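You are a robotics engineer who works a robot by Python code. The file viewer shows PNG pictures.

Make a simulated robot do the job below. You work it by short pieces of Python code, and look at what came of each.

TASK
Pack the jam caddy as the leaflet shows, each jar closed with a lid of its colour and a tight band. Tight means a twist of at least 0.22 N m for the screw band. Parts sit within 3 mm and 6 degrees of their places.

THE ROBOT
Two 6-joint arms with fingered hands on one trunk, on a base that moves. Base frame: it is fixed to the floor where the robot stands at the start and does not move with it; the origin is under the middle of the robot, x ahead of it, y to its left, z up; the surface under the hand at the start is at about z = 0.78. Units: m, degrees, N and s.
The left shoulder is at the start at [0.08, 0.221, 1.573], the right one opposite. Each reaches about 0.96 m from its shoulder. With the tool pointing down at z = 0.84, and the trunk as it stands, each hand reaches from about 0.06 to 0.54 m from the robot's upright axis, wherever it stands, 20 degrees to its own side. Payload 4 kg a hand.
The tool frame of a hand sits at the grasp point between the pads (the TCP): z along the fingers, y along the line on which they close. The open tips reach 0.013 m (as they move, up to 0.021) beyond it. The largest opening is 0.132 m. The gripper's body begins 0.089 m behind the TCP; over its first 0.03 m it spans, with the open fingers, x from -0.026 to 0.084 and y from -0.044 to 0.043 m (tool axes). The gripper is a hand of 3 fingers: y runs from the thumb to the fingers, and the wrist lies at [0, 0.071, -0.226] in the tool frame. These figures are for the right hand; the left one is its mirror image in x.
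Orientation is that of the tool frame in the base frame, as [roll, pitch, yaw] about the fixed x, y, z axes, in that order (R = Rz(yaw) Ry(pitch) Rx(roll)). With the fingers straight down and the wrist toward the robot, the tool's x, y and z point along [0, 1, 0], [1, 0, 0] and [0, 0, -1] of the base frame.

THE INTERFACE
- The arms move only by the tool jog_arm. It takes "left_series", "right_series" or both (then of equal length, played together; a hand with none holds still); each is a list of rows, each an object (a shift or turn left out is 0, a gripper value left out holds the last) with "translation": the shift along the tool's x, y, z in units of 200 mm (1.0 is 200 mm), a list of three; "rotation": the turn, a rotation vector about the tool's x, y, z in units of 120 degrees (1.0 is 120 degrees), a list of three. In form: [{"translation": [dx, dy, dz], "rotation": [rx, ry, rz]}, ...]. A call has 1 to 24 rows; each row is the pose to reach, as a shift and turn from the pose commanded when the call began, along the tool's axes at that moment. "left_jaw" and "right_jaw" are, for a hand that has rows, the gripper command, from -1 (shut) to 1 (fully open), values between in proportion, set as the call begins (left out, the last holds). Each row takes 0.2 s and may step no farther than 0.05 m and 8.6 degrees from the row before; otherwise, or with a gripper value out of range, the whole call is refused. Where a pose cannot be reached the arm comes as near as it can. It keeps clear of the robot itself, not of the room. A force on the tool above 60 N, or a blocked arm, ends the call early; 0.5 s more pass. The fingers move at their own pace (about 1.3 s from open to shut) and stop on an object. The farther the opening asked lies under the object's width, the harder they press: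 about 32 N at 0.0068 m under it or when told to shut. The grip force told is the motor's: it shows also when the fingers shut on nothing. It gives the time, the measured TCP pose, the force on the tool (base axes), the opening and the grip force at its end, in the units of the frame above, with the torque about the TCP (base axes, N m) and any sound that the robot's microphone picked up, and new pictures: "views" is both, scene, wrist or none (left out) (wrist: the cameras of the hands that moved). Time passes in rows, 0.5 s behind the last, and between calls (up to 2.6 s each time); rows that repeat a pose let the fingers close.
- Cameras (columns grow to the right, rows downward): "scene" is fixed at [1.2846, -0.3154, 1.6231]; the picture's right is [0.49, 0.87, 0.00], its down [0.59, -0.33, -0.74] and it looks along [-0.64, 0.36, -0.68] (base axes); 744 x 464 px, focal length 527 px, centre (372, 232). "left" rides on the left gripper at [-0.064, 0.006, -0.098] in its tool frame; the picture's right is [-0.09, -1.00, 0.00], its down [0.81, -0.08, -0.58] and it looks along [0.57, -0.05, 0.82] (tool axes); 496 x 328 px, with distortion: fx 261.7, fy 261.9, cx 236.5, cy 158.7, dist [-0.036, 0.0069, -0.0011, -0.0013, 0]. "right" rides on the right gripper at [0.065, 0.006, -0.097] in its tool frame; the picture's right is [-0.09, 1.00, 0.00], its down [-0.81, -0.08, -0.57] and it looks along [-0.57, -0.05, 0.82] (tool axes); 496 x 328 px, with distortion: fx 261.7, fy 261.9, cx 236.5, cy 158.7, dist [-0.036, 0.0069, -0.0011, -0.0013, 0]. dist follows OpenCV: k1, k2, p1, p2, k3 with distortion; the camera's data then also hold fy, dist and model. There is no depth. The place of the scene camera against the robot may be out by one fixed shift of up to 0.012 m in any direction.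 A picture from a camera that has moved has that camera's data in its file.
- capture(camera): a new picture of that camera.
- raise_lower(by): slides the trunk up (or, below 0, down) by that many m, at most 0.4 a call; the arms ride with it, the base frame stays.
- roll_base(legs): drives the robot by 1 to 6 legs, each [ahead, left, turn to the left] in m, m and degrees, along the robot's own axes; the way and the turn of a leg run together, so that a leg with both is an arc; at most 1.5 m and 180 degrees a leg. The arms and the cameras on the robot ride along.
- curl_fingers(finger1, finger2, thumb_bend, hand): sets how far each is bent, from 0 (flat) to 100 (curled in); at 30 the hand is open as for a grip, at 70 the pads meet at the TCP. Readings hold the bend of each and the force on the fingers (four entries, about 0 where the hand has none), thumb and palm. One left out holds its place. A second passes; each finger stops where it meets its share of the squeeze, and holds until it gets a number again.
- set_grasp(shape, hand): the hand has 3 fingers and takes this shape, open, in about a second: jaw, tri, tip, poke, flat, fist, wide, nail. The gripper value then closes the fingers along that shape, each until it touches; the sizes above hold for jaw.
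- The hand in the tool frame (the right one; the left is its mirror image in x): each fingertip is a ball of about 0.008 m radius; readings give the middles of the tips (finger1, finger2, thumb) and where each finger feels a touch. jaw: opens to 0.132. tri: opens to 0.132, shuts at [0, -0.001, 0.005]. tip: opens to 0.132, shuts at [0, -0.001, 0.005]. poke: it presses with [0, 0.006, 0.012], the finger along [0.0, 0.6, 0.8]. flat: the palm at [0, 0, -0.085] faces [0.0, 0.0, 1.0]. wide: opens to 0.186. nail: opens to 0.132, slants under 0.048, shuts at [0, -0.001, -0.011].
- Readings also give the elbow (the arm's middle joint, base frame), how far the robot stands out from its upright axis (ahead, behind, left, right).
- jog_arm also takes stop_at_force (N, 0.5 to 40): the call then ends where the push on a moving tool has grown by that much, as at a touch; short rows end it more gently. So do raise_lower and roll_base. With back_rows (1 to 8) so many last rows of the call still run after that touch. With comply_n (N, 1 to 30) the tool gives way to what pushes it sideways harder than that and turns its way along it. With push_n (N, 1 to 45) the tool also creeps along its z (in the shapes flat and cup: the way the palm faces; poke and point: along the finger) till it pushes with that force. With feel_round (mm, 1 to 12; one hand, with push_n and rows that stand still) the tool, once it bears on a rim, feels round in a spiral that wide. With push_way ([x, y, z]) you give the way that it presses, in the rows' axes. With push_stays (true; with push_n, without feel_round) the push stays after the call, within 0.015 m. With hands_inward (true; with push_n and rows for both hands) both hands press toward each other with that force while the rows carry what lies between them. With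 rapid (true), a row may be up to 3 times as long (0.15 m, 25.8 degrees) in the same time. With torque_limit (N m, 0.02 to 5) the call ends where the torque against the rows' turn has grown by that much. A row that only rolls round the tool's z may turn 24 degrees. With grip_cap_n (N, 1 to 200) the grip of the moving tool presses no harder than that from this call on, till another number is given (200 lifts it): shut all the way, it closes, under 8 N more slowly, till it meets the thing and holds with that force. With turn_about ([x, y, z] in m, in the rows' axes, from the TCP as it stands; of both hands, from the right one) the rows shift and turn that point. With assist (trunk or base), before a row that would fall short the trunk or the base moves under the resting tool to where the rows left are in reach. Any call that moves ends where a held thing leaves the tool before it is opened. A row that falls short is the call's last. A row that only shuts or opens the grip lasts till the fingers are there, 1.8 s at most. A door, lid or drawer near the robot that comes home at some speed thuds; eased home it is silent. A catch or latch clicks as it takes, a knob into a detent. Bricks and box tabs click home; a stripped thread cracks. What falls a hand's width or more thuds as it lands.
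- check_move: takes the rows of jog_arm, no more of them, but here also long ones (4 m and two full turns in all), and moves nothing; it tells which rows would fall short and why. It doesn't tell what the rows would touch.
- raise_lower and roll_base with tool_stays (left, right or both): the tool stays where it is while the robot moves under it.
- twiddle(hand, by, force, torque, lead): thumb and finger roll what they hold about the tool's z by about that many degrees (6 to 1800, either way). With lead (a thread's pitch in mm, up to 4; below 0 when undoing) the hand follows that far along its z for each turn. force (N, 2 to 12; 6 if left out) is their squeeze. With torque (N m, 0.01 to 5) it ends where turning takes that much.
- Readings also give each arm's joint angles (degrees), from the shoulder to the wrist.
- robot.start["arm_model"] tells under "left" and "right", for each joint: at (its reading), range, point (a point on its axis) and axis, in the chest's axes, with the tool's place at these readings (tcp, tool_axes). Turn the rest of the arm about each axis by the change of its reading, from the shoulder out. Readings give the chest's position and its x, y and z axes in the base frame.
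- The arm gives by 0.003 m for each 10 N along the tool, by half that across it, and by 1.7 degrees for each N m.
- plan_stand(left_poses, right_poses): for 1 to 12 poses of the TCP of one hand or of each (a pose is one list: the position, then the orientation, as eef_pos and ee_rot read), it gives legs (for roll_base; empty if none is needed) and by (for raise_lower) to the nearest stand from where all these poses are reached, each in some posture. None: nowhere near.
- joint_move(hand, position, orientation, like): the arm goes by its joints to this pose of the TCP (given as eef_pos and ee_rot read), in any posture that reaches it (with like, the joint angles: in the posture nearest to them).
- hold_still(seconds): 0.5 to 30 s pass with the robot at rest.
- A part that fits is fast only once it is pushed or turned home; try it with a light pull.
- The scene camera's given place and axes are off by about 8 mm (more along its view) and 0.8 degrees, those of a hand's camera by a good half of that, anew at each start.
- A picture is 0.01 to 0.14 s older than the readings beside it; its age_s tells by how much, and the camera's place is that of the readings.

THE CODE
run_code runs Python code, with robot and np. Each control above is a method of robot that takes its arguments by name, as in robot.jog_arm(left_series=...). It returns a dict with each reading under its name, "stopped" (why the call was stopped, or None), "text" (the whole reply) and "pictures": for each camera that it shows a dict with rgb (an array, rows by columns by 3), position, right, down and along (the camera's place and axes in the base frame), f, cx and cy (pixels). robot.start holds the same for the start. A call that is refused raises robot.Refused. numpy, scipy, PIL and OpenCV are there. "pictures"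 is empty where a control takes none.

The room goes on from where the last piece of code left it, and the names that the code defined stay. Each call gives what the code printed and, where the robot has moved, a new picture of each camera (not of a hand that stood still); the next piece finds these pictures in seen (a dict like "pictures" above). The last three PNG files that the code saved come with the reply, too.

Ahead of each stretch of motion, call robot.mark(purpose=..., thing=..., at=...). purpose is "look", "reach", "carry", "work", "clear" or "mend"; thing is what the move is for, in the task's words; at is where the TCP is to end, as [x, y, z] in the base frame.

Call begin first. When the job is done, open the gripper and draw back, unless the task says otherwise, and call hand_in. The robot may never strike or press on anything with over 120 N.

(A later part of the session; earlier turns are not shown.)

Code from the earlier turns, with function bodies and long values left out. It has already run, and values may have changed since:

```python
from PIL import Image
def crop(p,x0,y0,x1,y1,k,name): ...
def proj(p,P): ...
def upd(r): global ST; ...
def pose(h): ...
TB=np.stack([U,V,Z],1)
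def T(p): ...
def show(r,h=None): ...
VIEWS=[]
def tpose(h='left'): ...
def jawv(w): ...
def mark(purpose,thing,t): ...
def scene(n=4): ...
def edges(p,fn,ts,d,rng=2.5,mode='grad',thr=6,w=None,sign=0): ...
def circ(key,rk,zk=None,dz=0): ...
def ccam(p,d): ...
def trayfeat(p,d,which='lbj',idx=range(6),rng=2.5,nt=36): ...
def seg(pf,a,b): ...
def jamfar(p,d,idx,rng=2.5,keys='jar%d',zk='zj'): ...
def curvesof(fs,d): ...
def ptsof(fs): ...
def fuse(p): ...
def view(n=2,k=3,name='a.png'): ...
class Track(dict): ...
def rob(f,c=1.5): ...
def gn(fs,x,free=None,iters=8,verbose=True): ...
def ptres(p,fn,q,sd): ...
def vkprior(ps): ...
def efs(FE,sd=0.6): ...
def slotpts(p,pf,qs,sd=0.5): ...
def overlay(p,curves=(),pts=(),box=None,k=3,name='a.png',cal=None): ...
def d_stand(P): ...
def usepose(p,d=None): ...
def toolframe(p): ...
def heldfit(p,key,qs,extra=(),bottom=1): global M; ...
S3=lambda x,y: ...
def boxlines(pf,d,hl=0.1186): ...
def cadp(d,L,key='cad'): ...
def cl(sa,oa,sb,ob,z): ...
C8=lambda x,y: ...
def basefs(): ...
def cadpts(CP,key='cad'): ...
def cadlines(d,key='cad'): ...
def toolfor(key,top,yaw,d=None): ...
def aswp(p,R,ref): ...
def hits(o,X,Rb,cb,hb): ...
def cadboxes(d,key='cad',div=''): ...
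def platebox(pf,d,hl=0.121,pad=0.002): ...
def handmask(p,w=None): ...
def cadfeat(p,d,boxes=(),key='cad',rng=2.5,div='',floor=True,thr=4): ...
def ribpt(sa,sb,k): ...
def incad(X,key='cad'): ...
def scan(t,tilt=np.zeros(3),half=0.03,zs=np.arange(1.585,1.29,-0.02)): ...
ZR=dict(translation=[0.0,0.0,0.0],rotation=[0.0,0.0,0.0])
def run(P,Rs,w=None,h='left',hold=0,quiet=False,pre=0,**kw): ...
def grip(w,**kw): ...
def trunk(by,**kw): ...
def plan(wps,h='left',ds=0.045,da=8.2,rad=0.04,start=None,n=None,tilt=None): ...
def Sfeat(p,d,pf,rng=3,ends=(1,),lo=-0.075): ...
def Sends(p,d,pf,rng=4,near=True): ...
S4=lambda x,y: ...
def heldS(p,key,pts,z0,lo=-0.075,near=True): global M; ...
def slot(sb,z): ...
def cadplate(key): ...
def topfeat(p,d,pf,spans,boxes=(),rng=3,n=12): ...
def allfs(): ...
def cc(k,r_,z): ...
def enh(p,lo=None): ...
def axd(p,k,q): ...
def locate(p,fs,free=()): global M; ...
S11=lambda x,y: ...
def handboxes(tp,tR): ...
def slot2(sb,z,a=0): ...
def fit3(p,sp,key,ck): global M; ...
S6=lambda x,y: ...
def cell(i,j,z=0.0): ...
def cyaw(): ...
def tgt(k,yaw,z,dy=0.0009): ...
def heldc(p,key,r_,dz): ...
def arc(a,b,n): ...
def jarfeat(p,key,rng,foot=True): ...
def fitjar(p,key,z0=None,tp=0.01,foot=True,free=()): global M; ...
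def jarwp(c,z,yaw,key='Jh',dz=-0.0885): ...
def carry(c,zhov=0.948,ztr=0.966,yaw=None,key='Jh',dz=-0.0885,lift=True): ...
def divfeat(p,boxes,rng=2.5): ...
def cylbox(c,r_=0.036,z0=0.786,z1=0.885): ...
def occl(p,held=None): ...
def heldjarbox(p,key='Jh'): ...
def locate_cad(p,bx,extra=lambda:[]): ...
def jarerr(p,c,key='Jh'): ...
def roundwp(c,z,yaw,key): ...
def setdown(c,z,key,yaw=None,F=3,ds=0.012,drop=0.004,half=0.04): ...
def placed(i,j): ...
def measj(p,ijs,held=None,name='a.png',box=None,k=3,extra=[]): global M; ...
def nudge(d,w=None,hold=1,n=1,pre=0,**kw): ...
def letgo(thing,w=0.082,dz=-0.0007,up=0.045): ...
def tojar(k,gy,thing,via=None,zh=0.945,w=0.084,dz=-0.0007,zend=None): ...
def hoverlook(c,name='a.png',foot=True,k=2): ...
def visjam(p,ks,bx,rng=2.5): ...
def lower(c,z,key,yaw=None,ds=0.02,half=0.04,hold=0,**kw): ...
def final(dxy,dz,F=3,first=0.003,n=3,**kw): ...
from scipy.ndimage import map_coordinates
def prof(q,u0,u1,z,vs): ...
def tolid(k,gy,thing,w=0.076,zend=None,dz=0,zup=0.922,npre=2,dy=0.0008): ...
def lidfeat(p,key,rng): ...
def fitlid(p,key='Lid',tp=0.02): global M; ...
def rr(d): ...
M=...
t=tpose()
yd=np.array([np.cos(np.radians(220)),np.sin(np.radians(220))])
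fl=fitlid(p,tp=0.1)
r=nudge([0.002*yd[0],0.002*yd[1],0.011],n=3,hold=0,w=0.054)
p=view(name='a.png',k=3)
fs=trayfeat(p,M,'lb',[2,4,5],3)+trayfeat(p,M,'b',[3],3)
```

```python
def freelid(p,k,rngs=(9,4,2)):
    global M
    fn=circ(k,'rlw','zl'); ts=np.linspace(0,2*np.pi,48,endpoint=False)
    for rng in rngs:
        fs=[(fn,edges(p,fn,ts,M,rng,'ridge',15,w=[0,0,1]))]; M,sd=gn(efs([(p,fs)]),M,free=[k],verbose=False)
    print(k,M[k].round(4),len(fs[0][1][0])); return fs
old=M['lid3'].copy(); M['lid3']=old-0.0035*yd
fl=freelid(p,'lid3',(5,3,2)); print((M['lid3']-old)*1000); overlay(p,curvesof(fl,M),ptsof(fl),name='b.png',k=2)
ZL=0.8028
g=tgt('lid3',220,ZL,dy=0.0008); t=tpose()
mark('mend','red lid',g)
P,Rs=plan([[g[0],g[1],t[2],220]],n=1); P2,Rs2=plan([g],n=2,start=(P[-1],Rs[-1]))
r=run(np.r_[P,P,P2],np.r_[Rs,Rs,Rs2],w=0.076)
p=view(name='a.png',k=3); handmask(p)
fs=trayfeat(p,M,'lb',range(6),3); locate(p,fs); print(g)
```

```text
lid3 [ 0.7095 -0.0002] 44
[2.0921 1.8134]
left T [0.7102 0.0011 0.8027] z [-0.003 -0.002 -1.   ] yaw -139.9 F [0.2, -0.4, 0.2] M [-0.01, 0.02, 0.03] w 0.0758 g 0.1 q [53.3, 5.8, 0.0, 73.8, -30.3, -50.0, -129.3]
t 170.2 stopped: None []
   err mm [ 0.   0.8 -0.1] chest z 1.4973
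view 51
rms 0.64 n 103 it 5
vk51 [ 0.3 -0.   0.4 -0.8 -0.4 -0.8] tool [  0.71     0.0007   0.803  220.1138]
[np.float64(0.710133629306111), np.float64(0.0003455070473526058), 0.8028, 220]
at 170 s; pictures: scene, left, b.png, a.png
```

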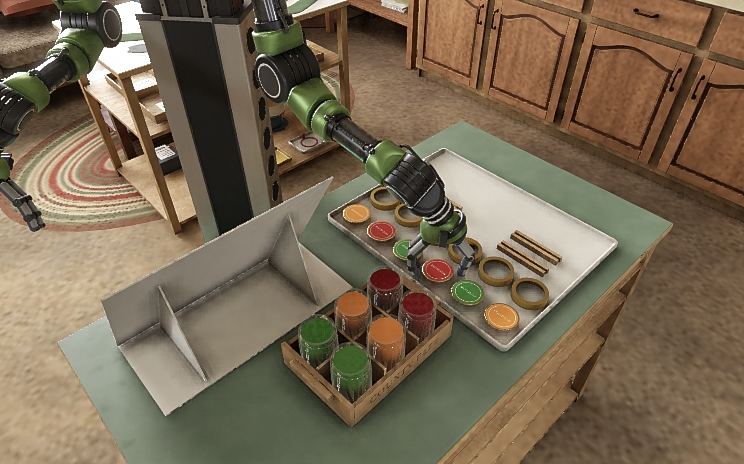

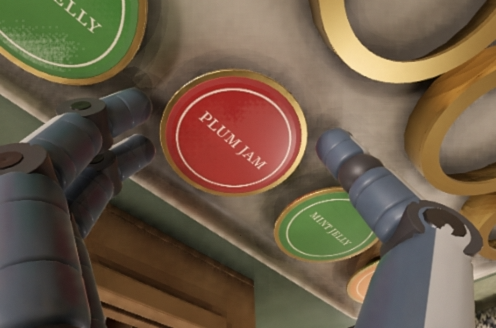

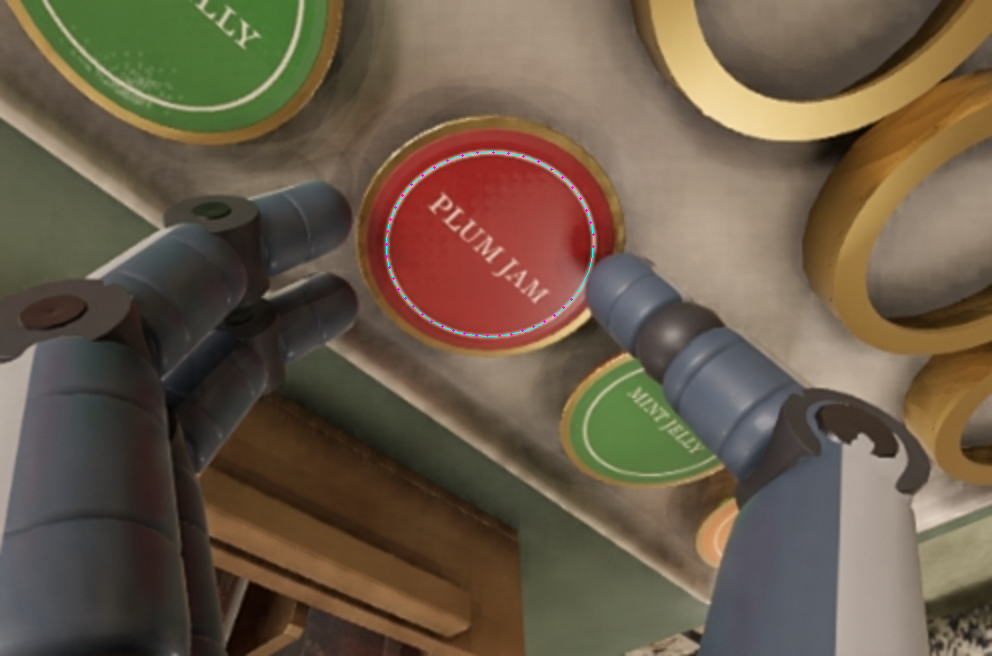

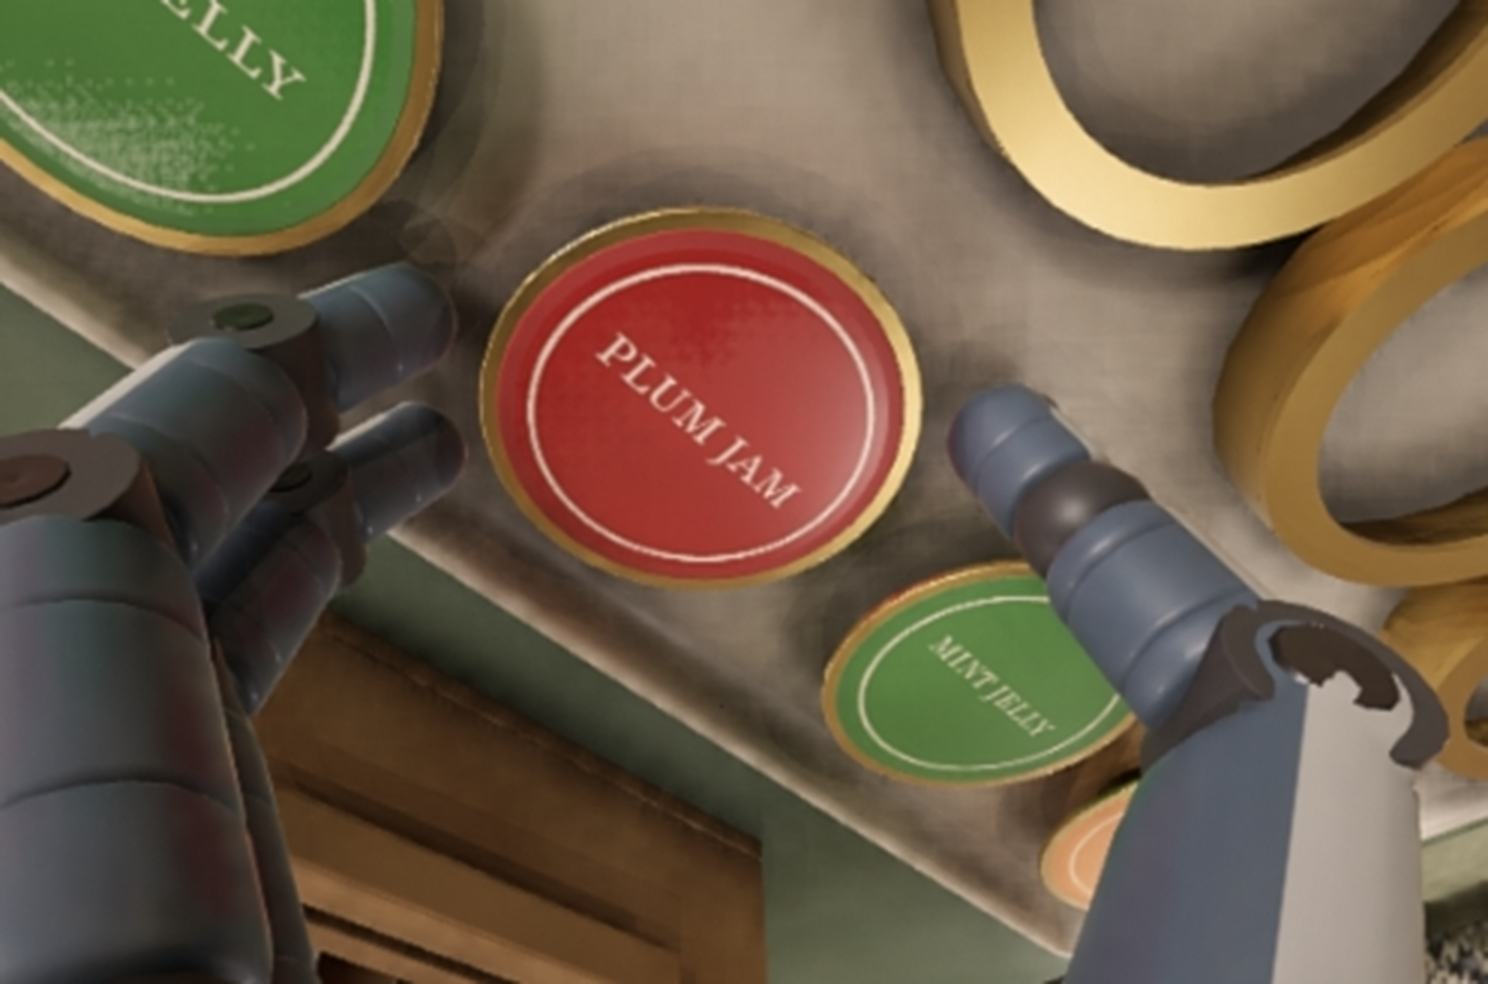

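```python
mark('reach','red lid',g)
r=upd(robot.jog_arm(left_series=[ZR]*2,left_jaw=jawv(0.060),grip_cap_n=4)); show(r,'left')
print(r['left_finger forces'],r['left_fingertips'],[(k,r[k]) for k in r if 'touch' in k])
p=view(name='a.png',k=3); handmask(p)
M['Lid']=np.array([0,-0.0008,-0.0005,0,0.]); fl=fitlid(p,tp=0.1)
```

```text
left T [0.7101 0.0012 0.8026] z [-0.003 -0.002 -1.   ] yaw -139.9 F [-0.2, 0.3, -0.4] M [-0.01, -0.01, 0.03] w 0.0549 g 0.0 q [53.3, 5.8, 0.0, 73.8, -30.3, -50.0, -129.3]
t 171.6 stopped: None []
[0.0, 0.0, 0.1, 0.0, 0.0, 0.1] [[-0.0121, 0.0357, 0.0052], [0.0118, 0.036, 0.0045], [-0.0004, -0.0356, 0.0041]] []
view 52
Lid [-4.3 -3.2  9.9] [-7.52  7.39] 23 sd [0.14 0.05 0.25] [0.46 0.33]
at 172 s; pictures: scene, left, a.png
```

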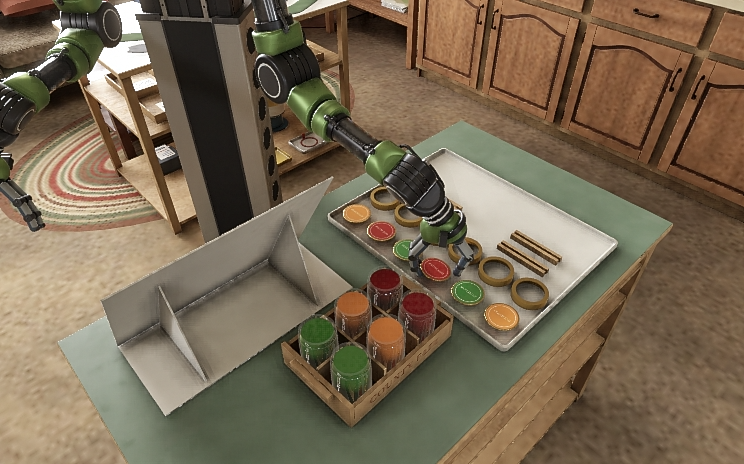

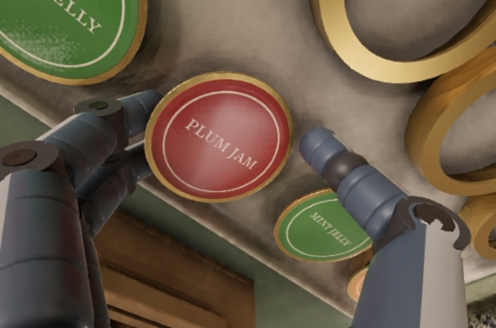

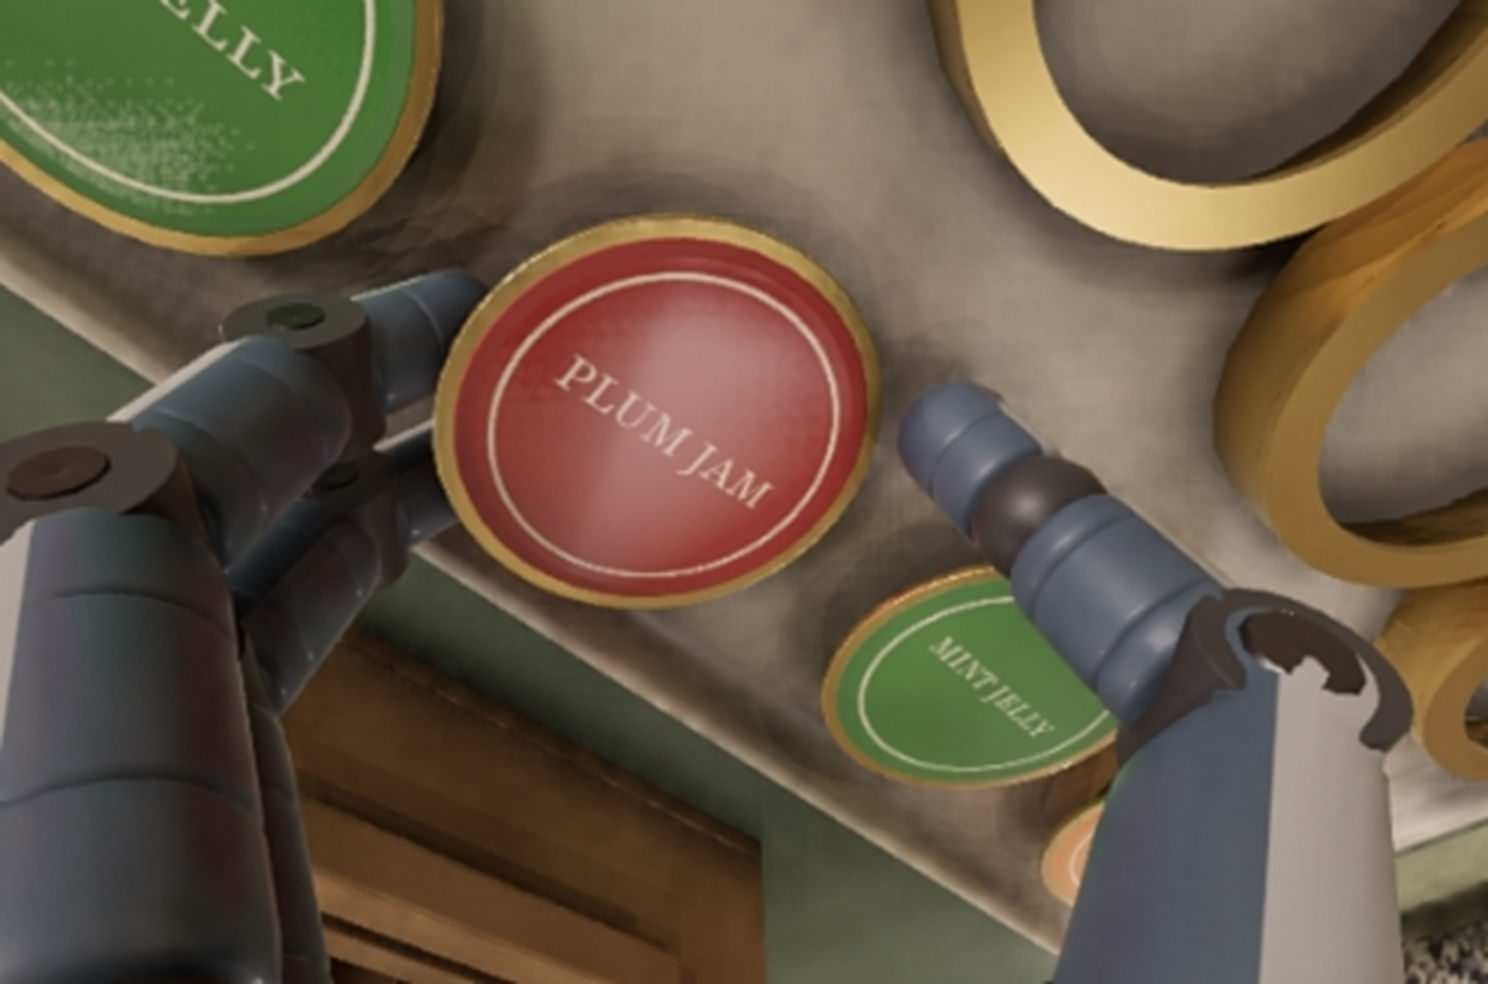

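```python
def fitlid_pts(q,pts,x0=(0,0,0.003,0,0),key='Lid'):
    global M
    pts=np.array(pts)/3-0.33
    def rr(d):
        X=heldc(q,key,'rlw',0)(d,np.linspace(0,2*np.pi,720)); uv=proj(ccam(q,d),X); return np.array([np.linalg.norm(uv-a,axis=1).min() for a in pts])
    M[key]=np.array(x0,float); M,sd=gn([rr],M,free=[key],iters=30); return fitlid(q,key,tp=0.3)
fl=fitlid_pts(p,[(680,273),(790,308),(838,410),(770,530),(640,576),(530,535),(490,430),(550,320)],(0,-0.005,0.004,-0.1,0))
fs=trayfeat(p,M,'lb',[2,4,5],3)+trayfeat(p,M,'b',[3],3); locate(p,fs); print(T(toolframe(p)(M,M['Lid'][:3])),old)
overlay(p,curvesof(fl,M),ptsof(fl),name='a.png')
print(r['text'])
s=scene(4); crop(s,390,230,490,310,12,'b.png')
```

```text
rms 0.29 n 8 it 11
Lid [ 0.9 -5.5  2.4] [-11.26  -1.77] 48 sd [0.07 0.03 0.13] [0.2  0.21]
rms 0.78 n 64 it 4
vk52 [ 0.4  0.   0.3 -0.7 -0.4 -0.7] tool [  0.71     0.0007   0.8028 220.1215]
[[ 0.7064 -0.0035  0.8052]] [ 0.7074 -0.002 ]
time_s: 171.6
left_eef_pos: [0.689, 0.1717, 0.8026]
left_ee_rot: [179.8, 0.0, -36.0]
left_force: [-0.2, 0.3, -0.4]
left_mean force: [-0.05, -0.06, 0.06]
left_ft_torque: [-0.01, -0.01, 0.03]
left_width: 0.0549
left_gripper_force: 0.0
left_shape: jaw
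left_bend: [53.0, 53.0, 54.0]
left_finger forces: [0.0, 0.0, 0.1, 0.0, 0.0, 0.1]
left_fingertips: [[-0.0121, 0.0357, 0.0052], [0.0118, 0.036, 0.0045], [-0.0004, -0.0356, 0.0041]]
left_joint angles: [53.3, 5.8, 0.0, 73.8, -30.3, -50.0, -129.3]
left_elbow: [0.3305, 0.0194, 1.1327]
right_eef_pos: [0.2452, -0.5914, 0.9124]
right_ee_rot: [179.8, 26.2, 157.5]
right_force: [-0.1, 0.6, -1.0]
right_mean force: [-0.12, 0.01, 0.23]
right_ft_torque: [-0.04, 0.01, 0.0]
right_width: 0.1321
right_gripper_force: 0.0
right_shape: jaw
right_bend: [30.0, 30.0, 30.0]
right_finger forces: [0.0, 0.1, 0.1, 0.0, 0.1, 0.1]
right_fingertips: [[0.012, 0.074, 0.0051], [-0.013, 0.0746, 0.0051], [-0.0003, -0.0749, 0.0037]]
right_joint angles: [-0.8, -24.5, 0.0, 116.5, -37.8, -63.3, -84.6]
right_elbow: [-0.1007, -0.2944, 1.1408]
left joints allow a turn about the tool's z of: [20.0, -320.0]
trunk travel left (down, up): [-0.751, 0.089]
robot x, y, heading: [0.0636, -0.1335, -36.3]
stands out: [0.45, 0.29, 0.688, 0.346]
chest position: [0.0659, -0.1339, 1.4973]
chest axes: [[0.8064, -0.5913, -0.001], [0.5913, 0.8064, -0.0007], [0.0012, 0.0, 1.0]]
at 172 s; pictures: a.png, b.png
```

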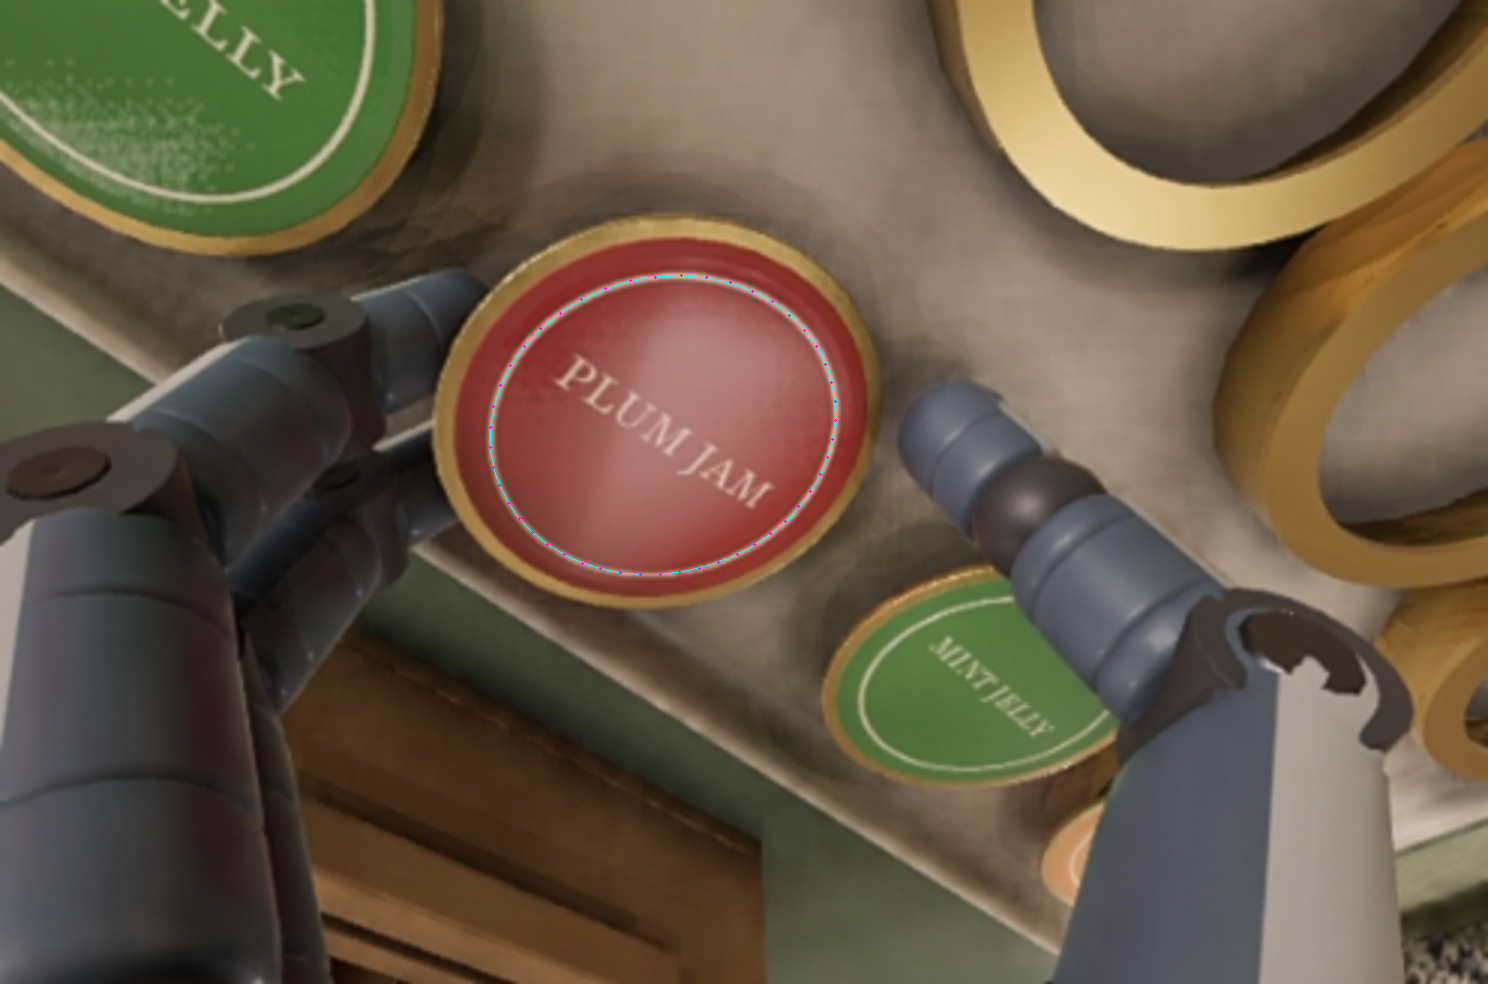

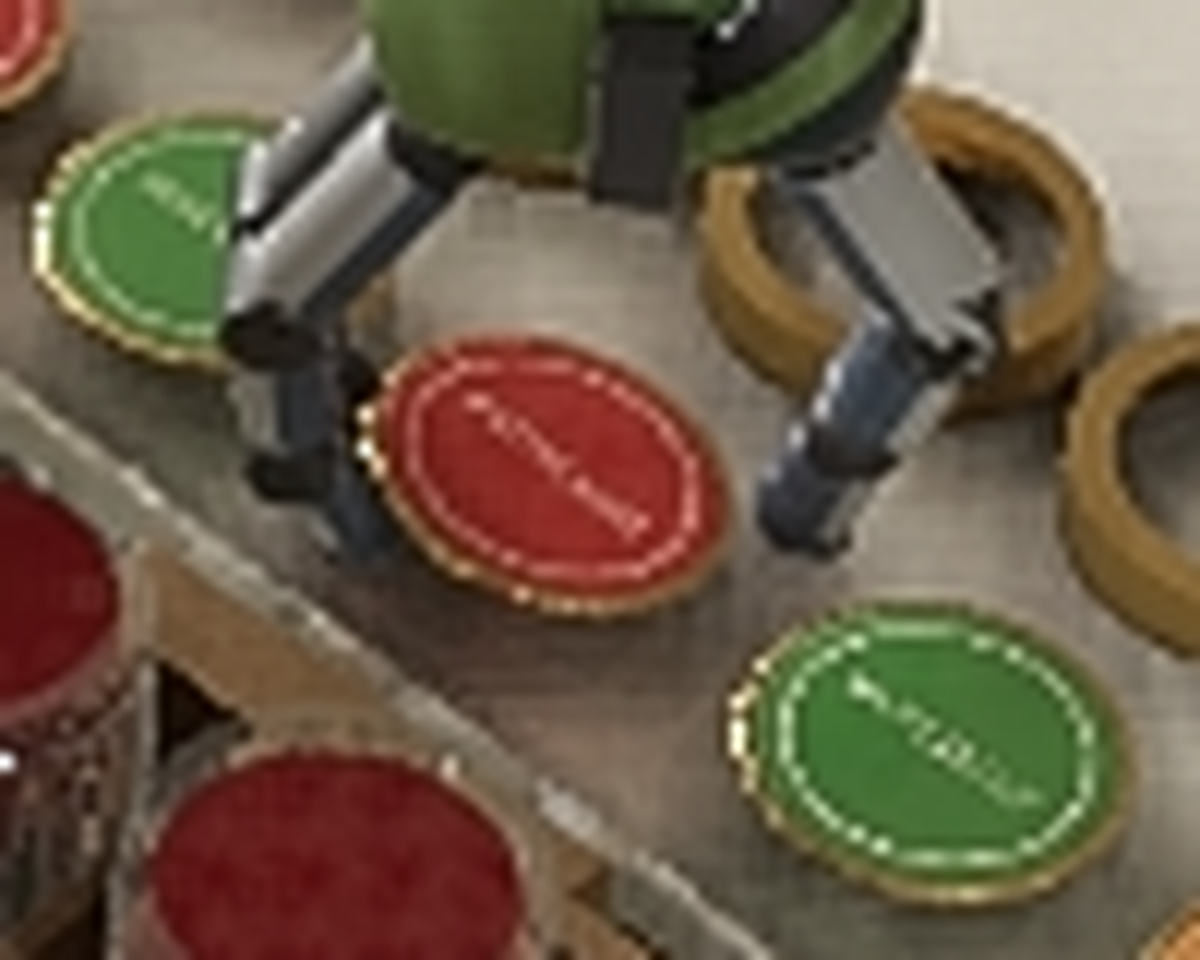

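```python
p2=view(name=None); handmask(p2); fl=fitlid(p2,tp=0.3); print(p2['w'])
# radial profiles across the near edge of lid4/lid2, drawn against height at the known outer radius
ims=[]
for vi,k in ((47,'lid4'),(51,'lid4'),(50,'lid4'),(51,'lid5'),(2,'lid4'),(11,'lid4'),(46,'lid5')):
    q=VIEWS[vi]; c_=ccam(q,dict(M)); d=T(c_['position'])[:2]-M[k]; a0=np.arctan2(d[1],d[0]); zs=np.arange(0.808,0.793,-0.0001)
    o=[]
    for a in a0+np.radians(np.linspace(-50,50,100)):
        X=np.stack([M[k][0]+0.0328*np.cos(a)+0*zs,M[k][1]+0.0328*np.sin(a)+0*zs,zs],1)@TB.T; uv=proj(c_,X)
        o.append(np.stack([map_coordinates(q['rgb'][...,j].astype(float),[uv[:,1],uv[:,0]],order=3) for j in range(3)],-1))
    im=np.clip(np.transpose(o,(1,0,2)),0,255); im[56,::4]=[0,255,255]; im[76,::8]=[0,0,255]; im[96,::8]=[0,0,255]; ims+=[im,np.zeros((len(zs),3,3))]
im=np.concatenate(ims,1).astype(np.uint8); Image.fromarray(im).resize((im.shape[1]*2,im.shape[0]*4),0).save('a.png')
crop(VIEWS[51],265,175,395,270,10,'b.png')
```

```text
view 53
Lid [ 0.9 -5.5  2.4] [-11.24  -1.75] 48 sd [0.07 0.03 0.13] [0.2  0.21]
0.0549
at 172 s; pictures: a.png, b.png
```

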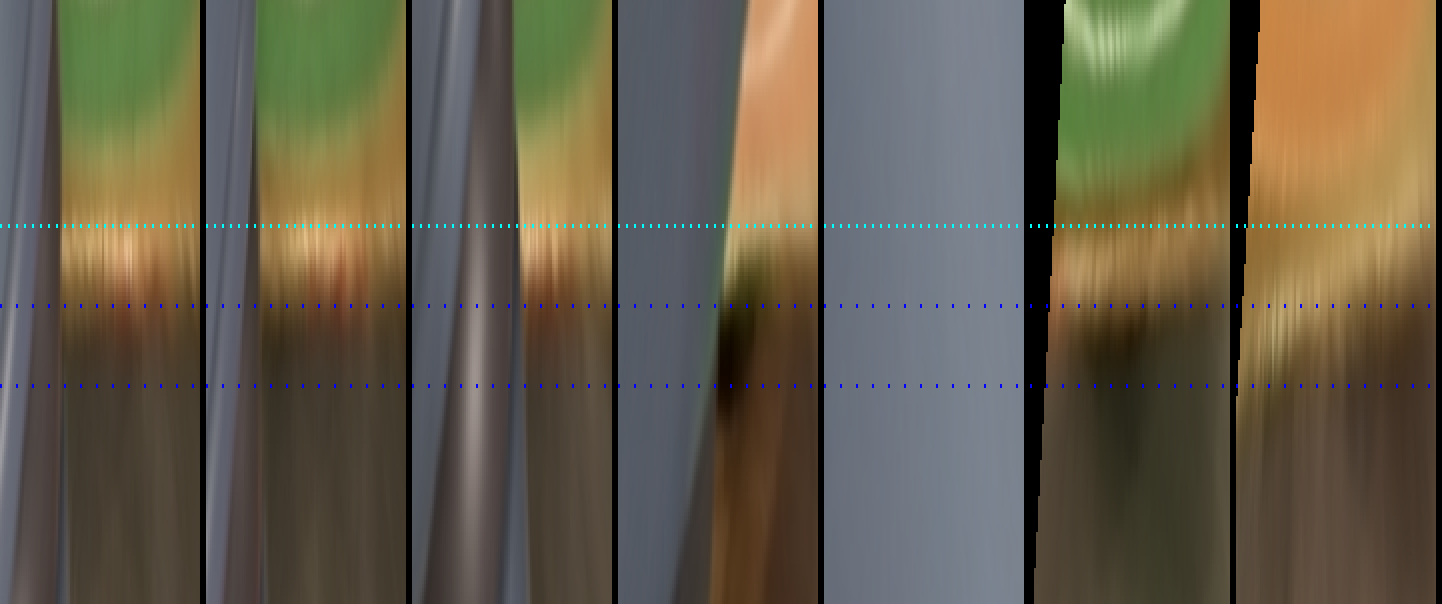

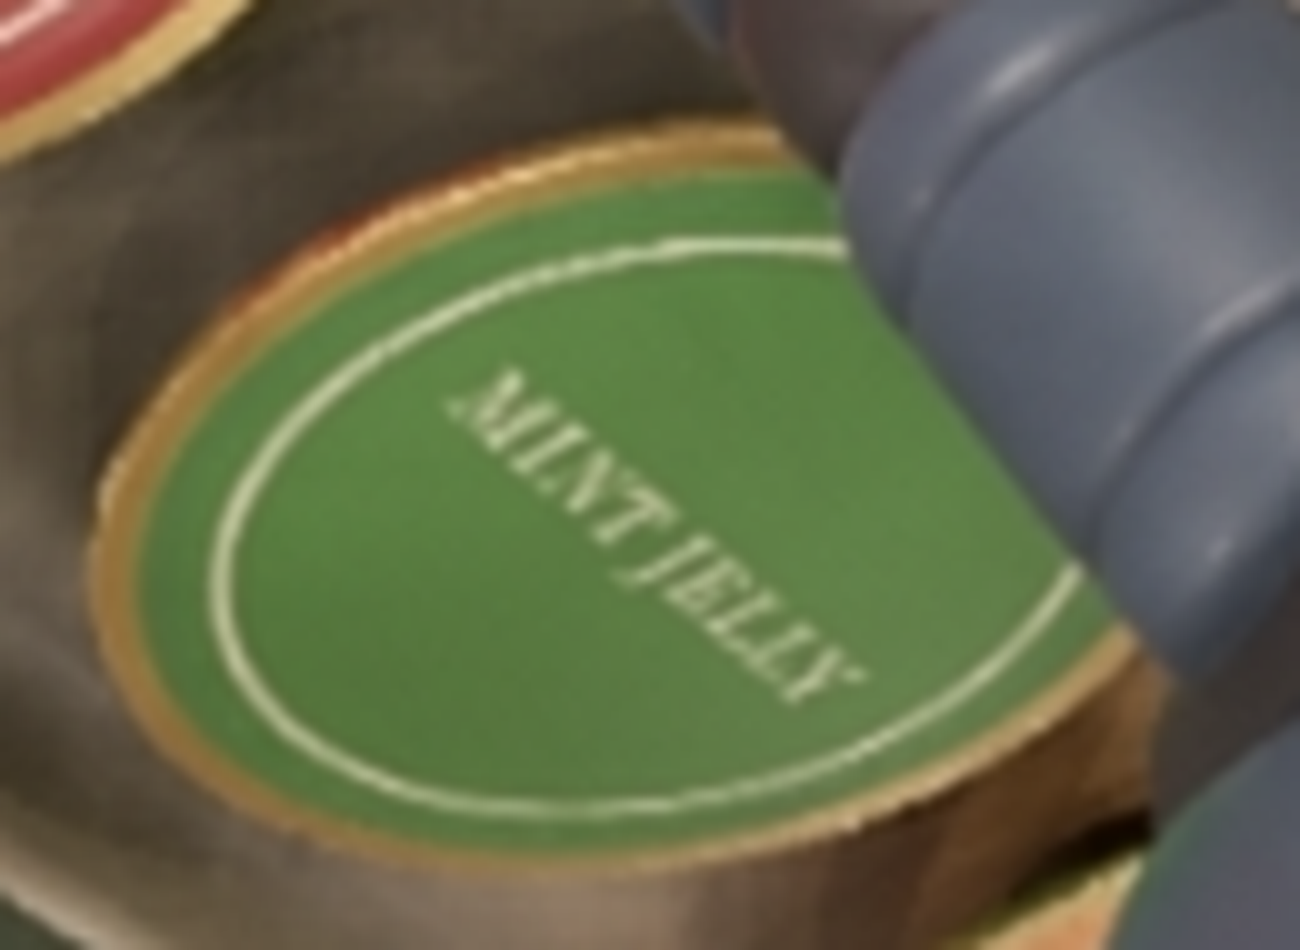

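```python
M['lid3']=np.array([0.7064,-0.0035]); ZL=0.8015; LT=[np.radians(-2),0,0]
g=tgt('lid3',220,ZL,dy=0.0006); t=tpose()
mark('mend','red lid',g)
P,Rs=plan([g],n=2,tilt=LT); p0,R0=pose('left')
r=run(np.r_[[p0],P],np.r_[[R0],Rs],w=0.073,hold=0)
p=view(name=None); handmask(p)
fs=trayfeat(p,M,'lb',[2,4,5],3)+trayfeat(p,M,'b',[3],3); locate(p,fs); fl=freelid(p,'lid3',(5,3,2)); print(tgt('lid3',220,ZL,dy=0.0006))
M['Lid']=np.array([0,-0.0006,0.0009,0.035,0.]); fl=fitlid(p,tp=0.1); overlay(p,curvesof(fl,M),ptsof(fl),name='a.png')
print(T(p['tp']+p['tips']@p['tR'].T+M[p['vk']][:3]))
```

```text
left T [ 0.7063 -0.0043  0.8034] z [-0.023 -0.021 -1.   ] yaw -140.3 F [0.0, 0.5, 0.4] M [-0.01, 0.01, 0.0] w 0.0724 g 0.1 q [53.4, 6.0, 0.0, 73.8, -28.2, -50.9, -131.1]
t 173.5 stopped: None []
   err mm [-0.6 -1.2  1.9] chest z 1.4973
view 54
rms 0.76 n 60 it 4
vk54 [ 0.6  0.2 -0.1 -0.6 -0.  -0.9] tool [  0.7071  -0.0037   0.8024 219.624 ]
lid3 [ 0.7055 -0.0037] 48
[np.float64(0.7060055560500264), np.float64(-0.003274218387436589), 0.8015, 220]
Lid [-0.9 -1.1 -0.3] [1.68 0.22] 48 sd [0.07 0.03 0.13] [0.21 0.21]
[[ 0.6652 -0.0218  0.7988]
 [ 0.6808 -0.0413  0.7987]
 [ 0.7425  0.0262  0.7965]]
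at 174 s; pictures: scene, left, a.png
```

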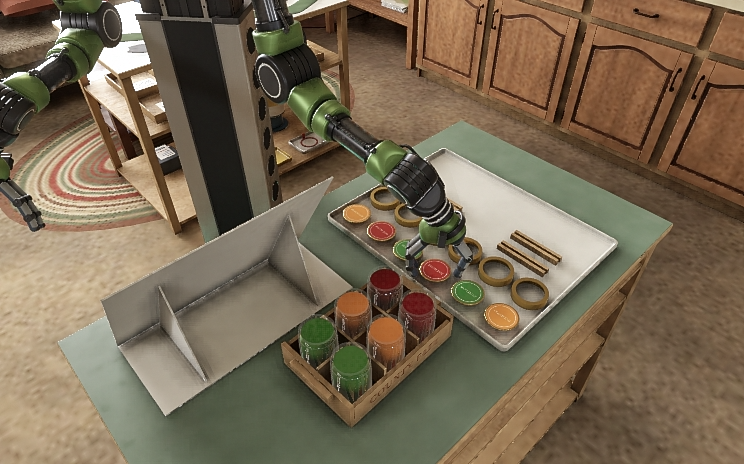

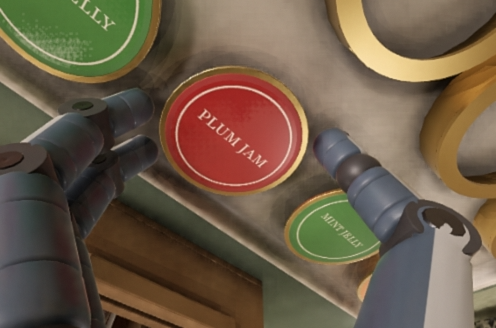

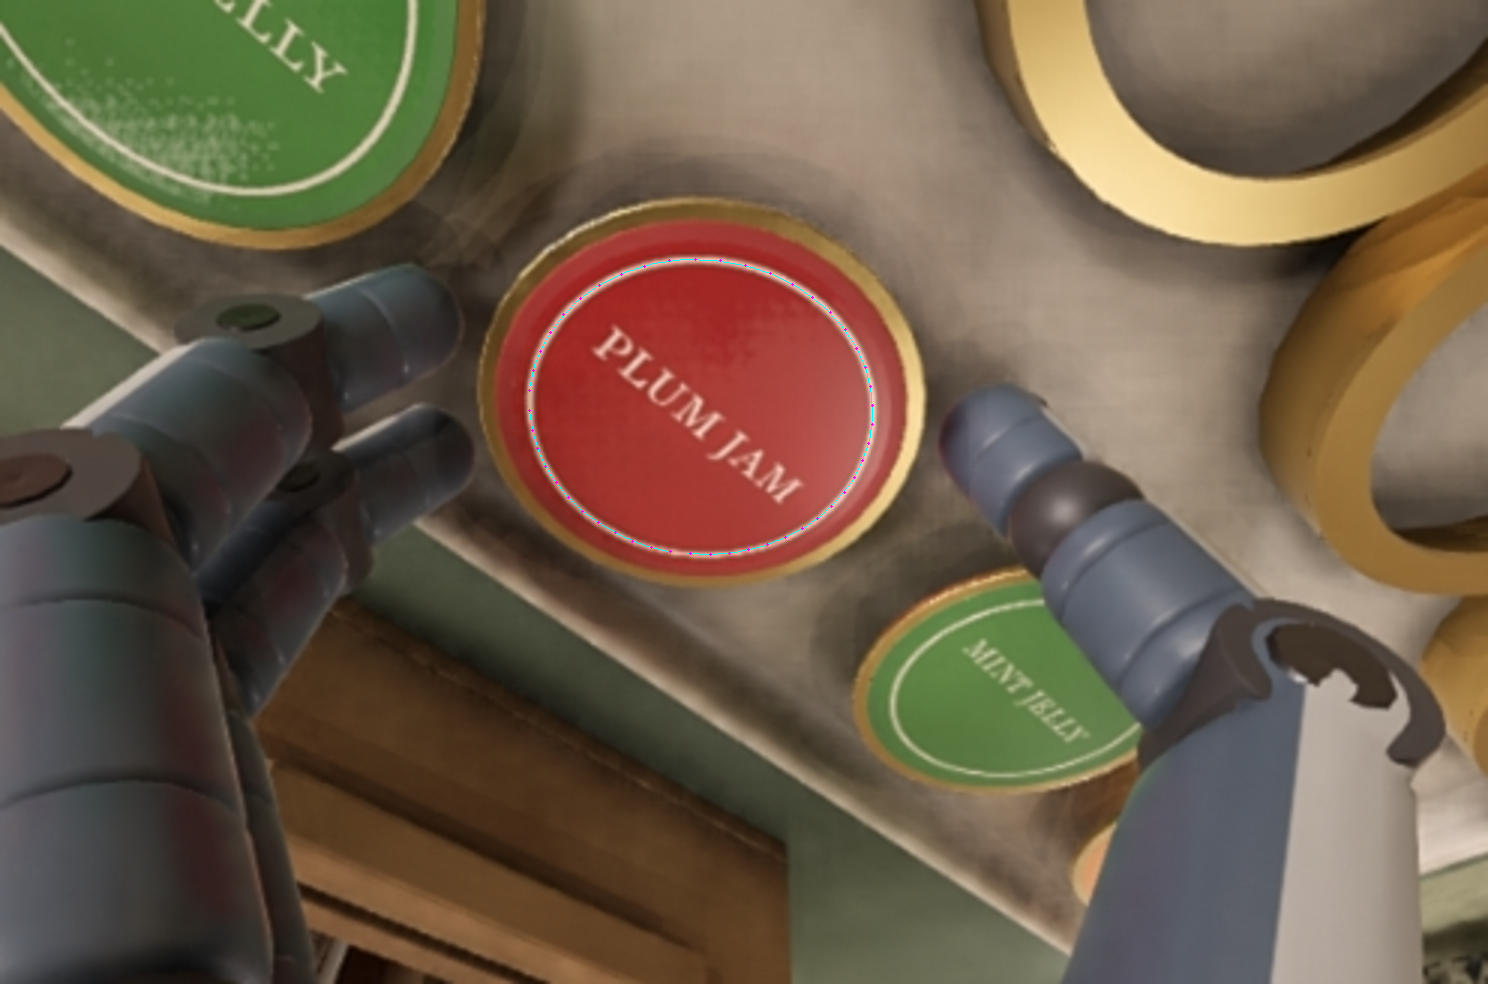

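```python
mark('reach','red lid',g)
r=nudge([-0.0009,0.0003,-0.0007],w=0.060,hold=3,grip_cap_n=1)
print(r['left_finger forces'],r['left_fingertips'],[(k,r[k]) for k in r if 'touch' in k])
p=view(name=None); handmask(p)
fl=fitlid(p,tp=0.1); overlay(p,curvesof(fl,M),ptsof(fl),name='a.png')
```

```text
left T [ 0.7063 -0.0024  0.8021] z [-0.023 -0.021 -1.   ] yaw -140.3 F [-0.5, 0.6, -0.1] M [-0.03, 0.05, -0.01] w 0.0616 g 0.6 q [53.5, 5.8, 0.0, 73.8, -28.2, -50.8, -131.1]
t 174.6 stopped: None []
   err mm [0.1 0.9 0.4] chest z 1.4973
[0.2, 0.2, 0.1, 0.0, 0.4, 0.0] [[-0.012, 0.0387, 0.0057], [0.0124, 0.0397, 0.0053], [-0.0003, -0.0404, 0.0027]] [('left_touch', [None, None, [-0.0008, -0.0326, 0.0004]])]
view 55
Lid [ 0.5 -0.8  0.8] [1.89 0.25] 48 sd [0.07 0.03 0.13] [0.21 0.21]
at 175 s; pictures: scene, left, a.png
```

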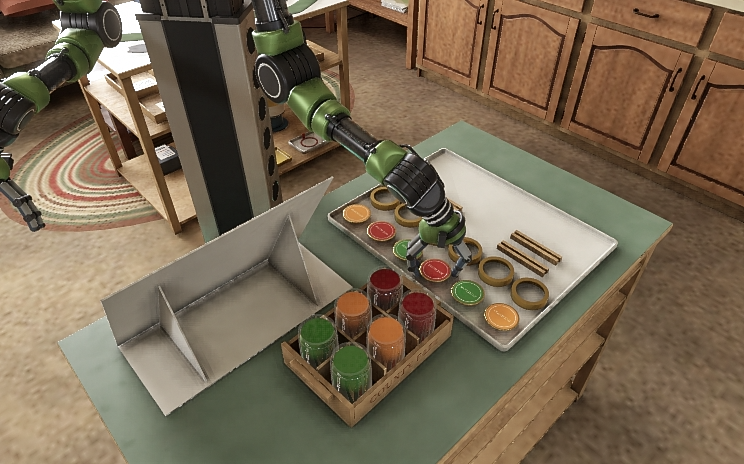

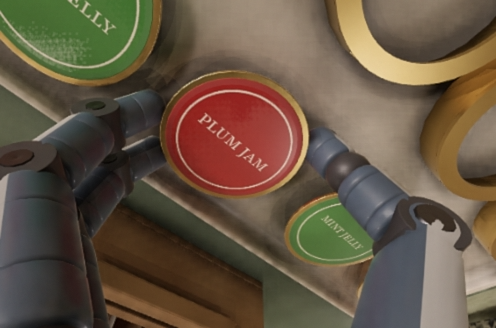

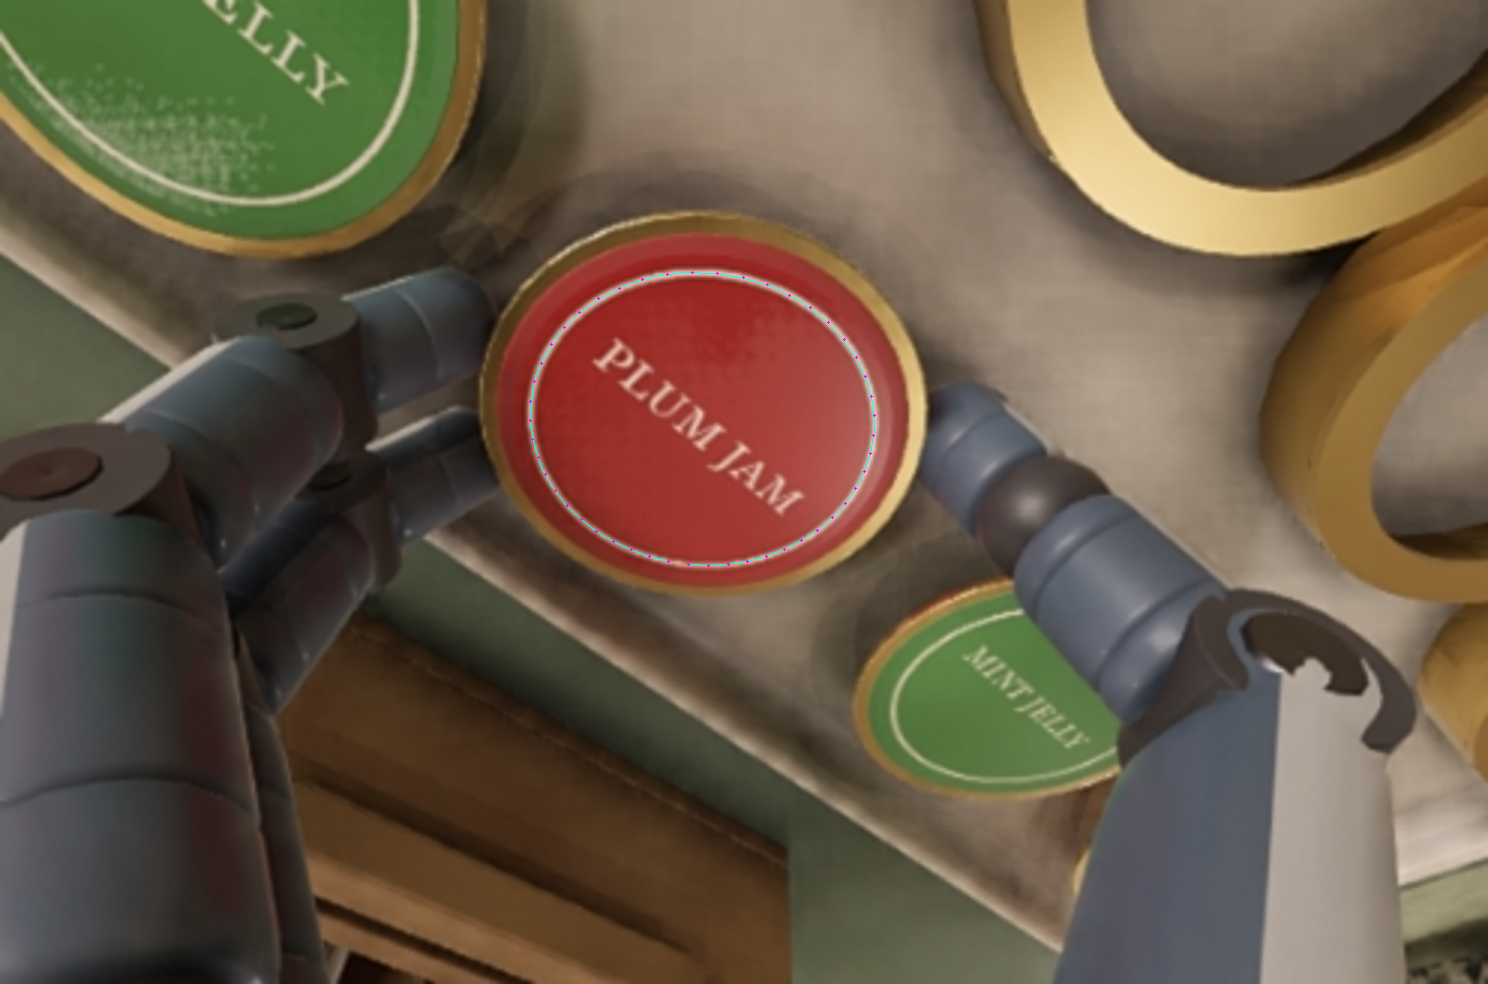

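```python
cj=M['J10']; mark('carry','red lid',[cj[0],cj[1],0.885])
r=nudge([0,0,0.008],n=2,hold=0)
print(r['left_finger forces'],r['left_fingertips'],[(k,r[k]) for k in r if 'touch' in k])
p=view(name=None); handmask(p)
fl=fitlid(p,tp=0.1); overlay(p,curvesof(fl,M),ptsof(fl),name='a.png')
```

```text
left T [ 0.7061 -0.0036  0.8087] z [-0.023 -0.021 -1.   ] yaw -140.3 F [-1.0, 0.3, -0.2] M [-0.04, 0.03, 0.02] w 0.0611 g 0.8 q [53.5, 5.4, 0.0, 75.7, -27.6, -52.1, -132.0]
t 175.4 stopped: None []
   err mm [-0.2 -1.2 -1.4] chest z 1.4973
[0.3, 0.3, 0.0, 0.0, 0.4, 0.0] [[-0.012, 0.0387, 0.0057], [0.0124, 0.0397, 0.0053], [0.0002, -0.0388, 0.0041]] [('left_touch', [None, None, [-0.0008, -0.0312, 0.0]])]
view 56
Lid [ 0.4 -0.8  0.9] [1.88 0.28] 48 sd [0.07 0.03 0.13] [0.21 0.21]
at 175 s; pictures: scene, left, a.png
```

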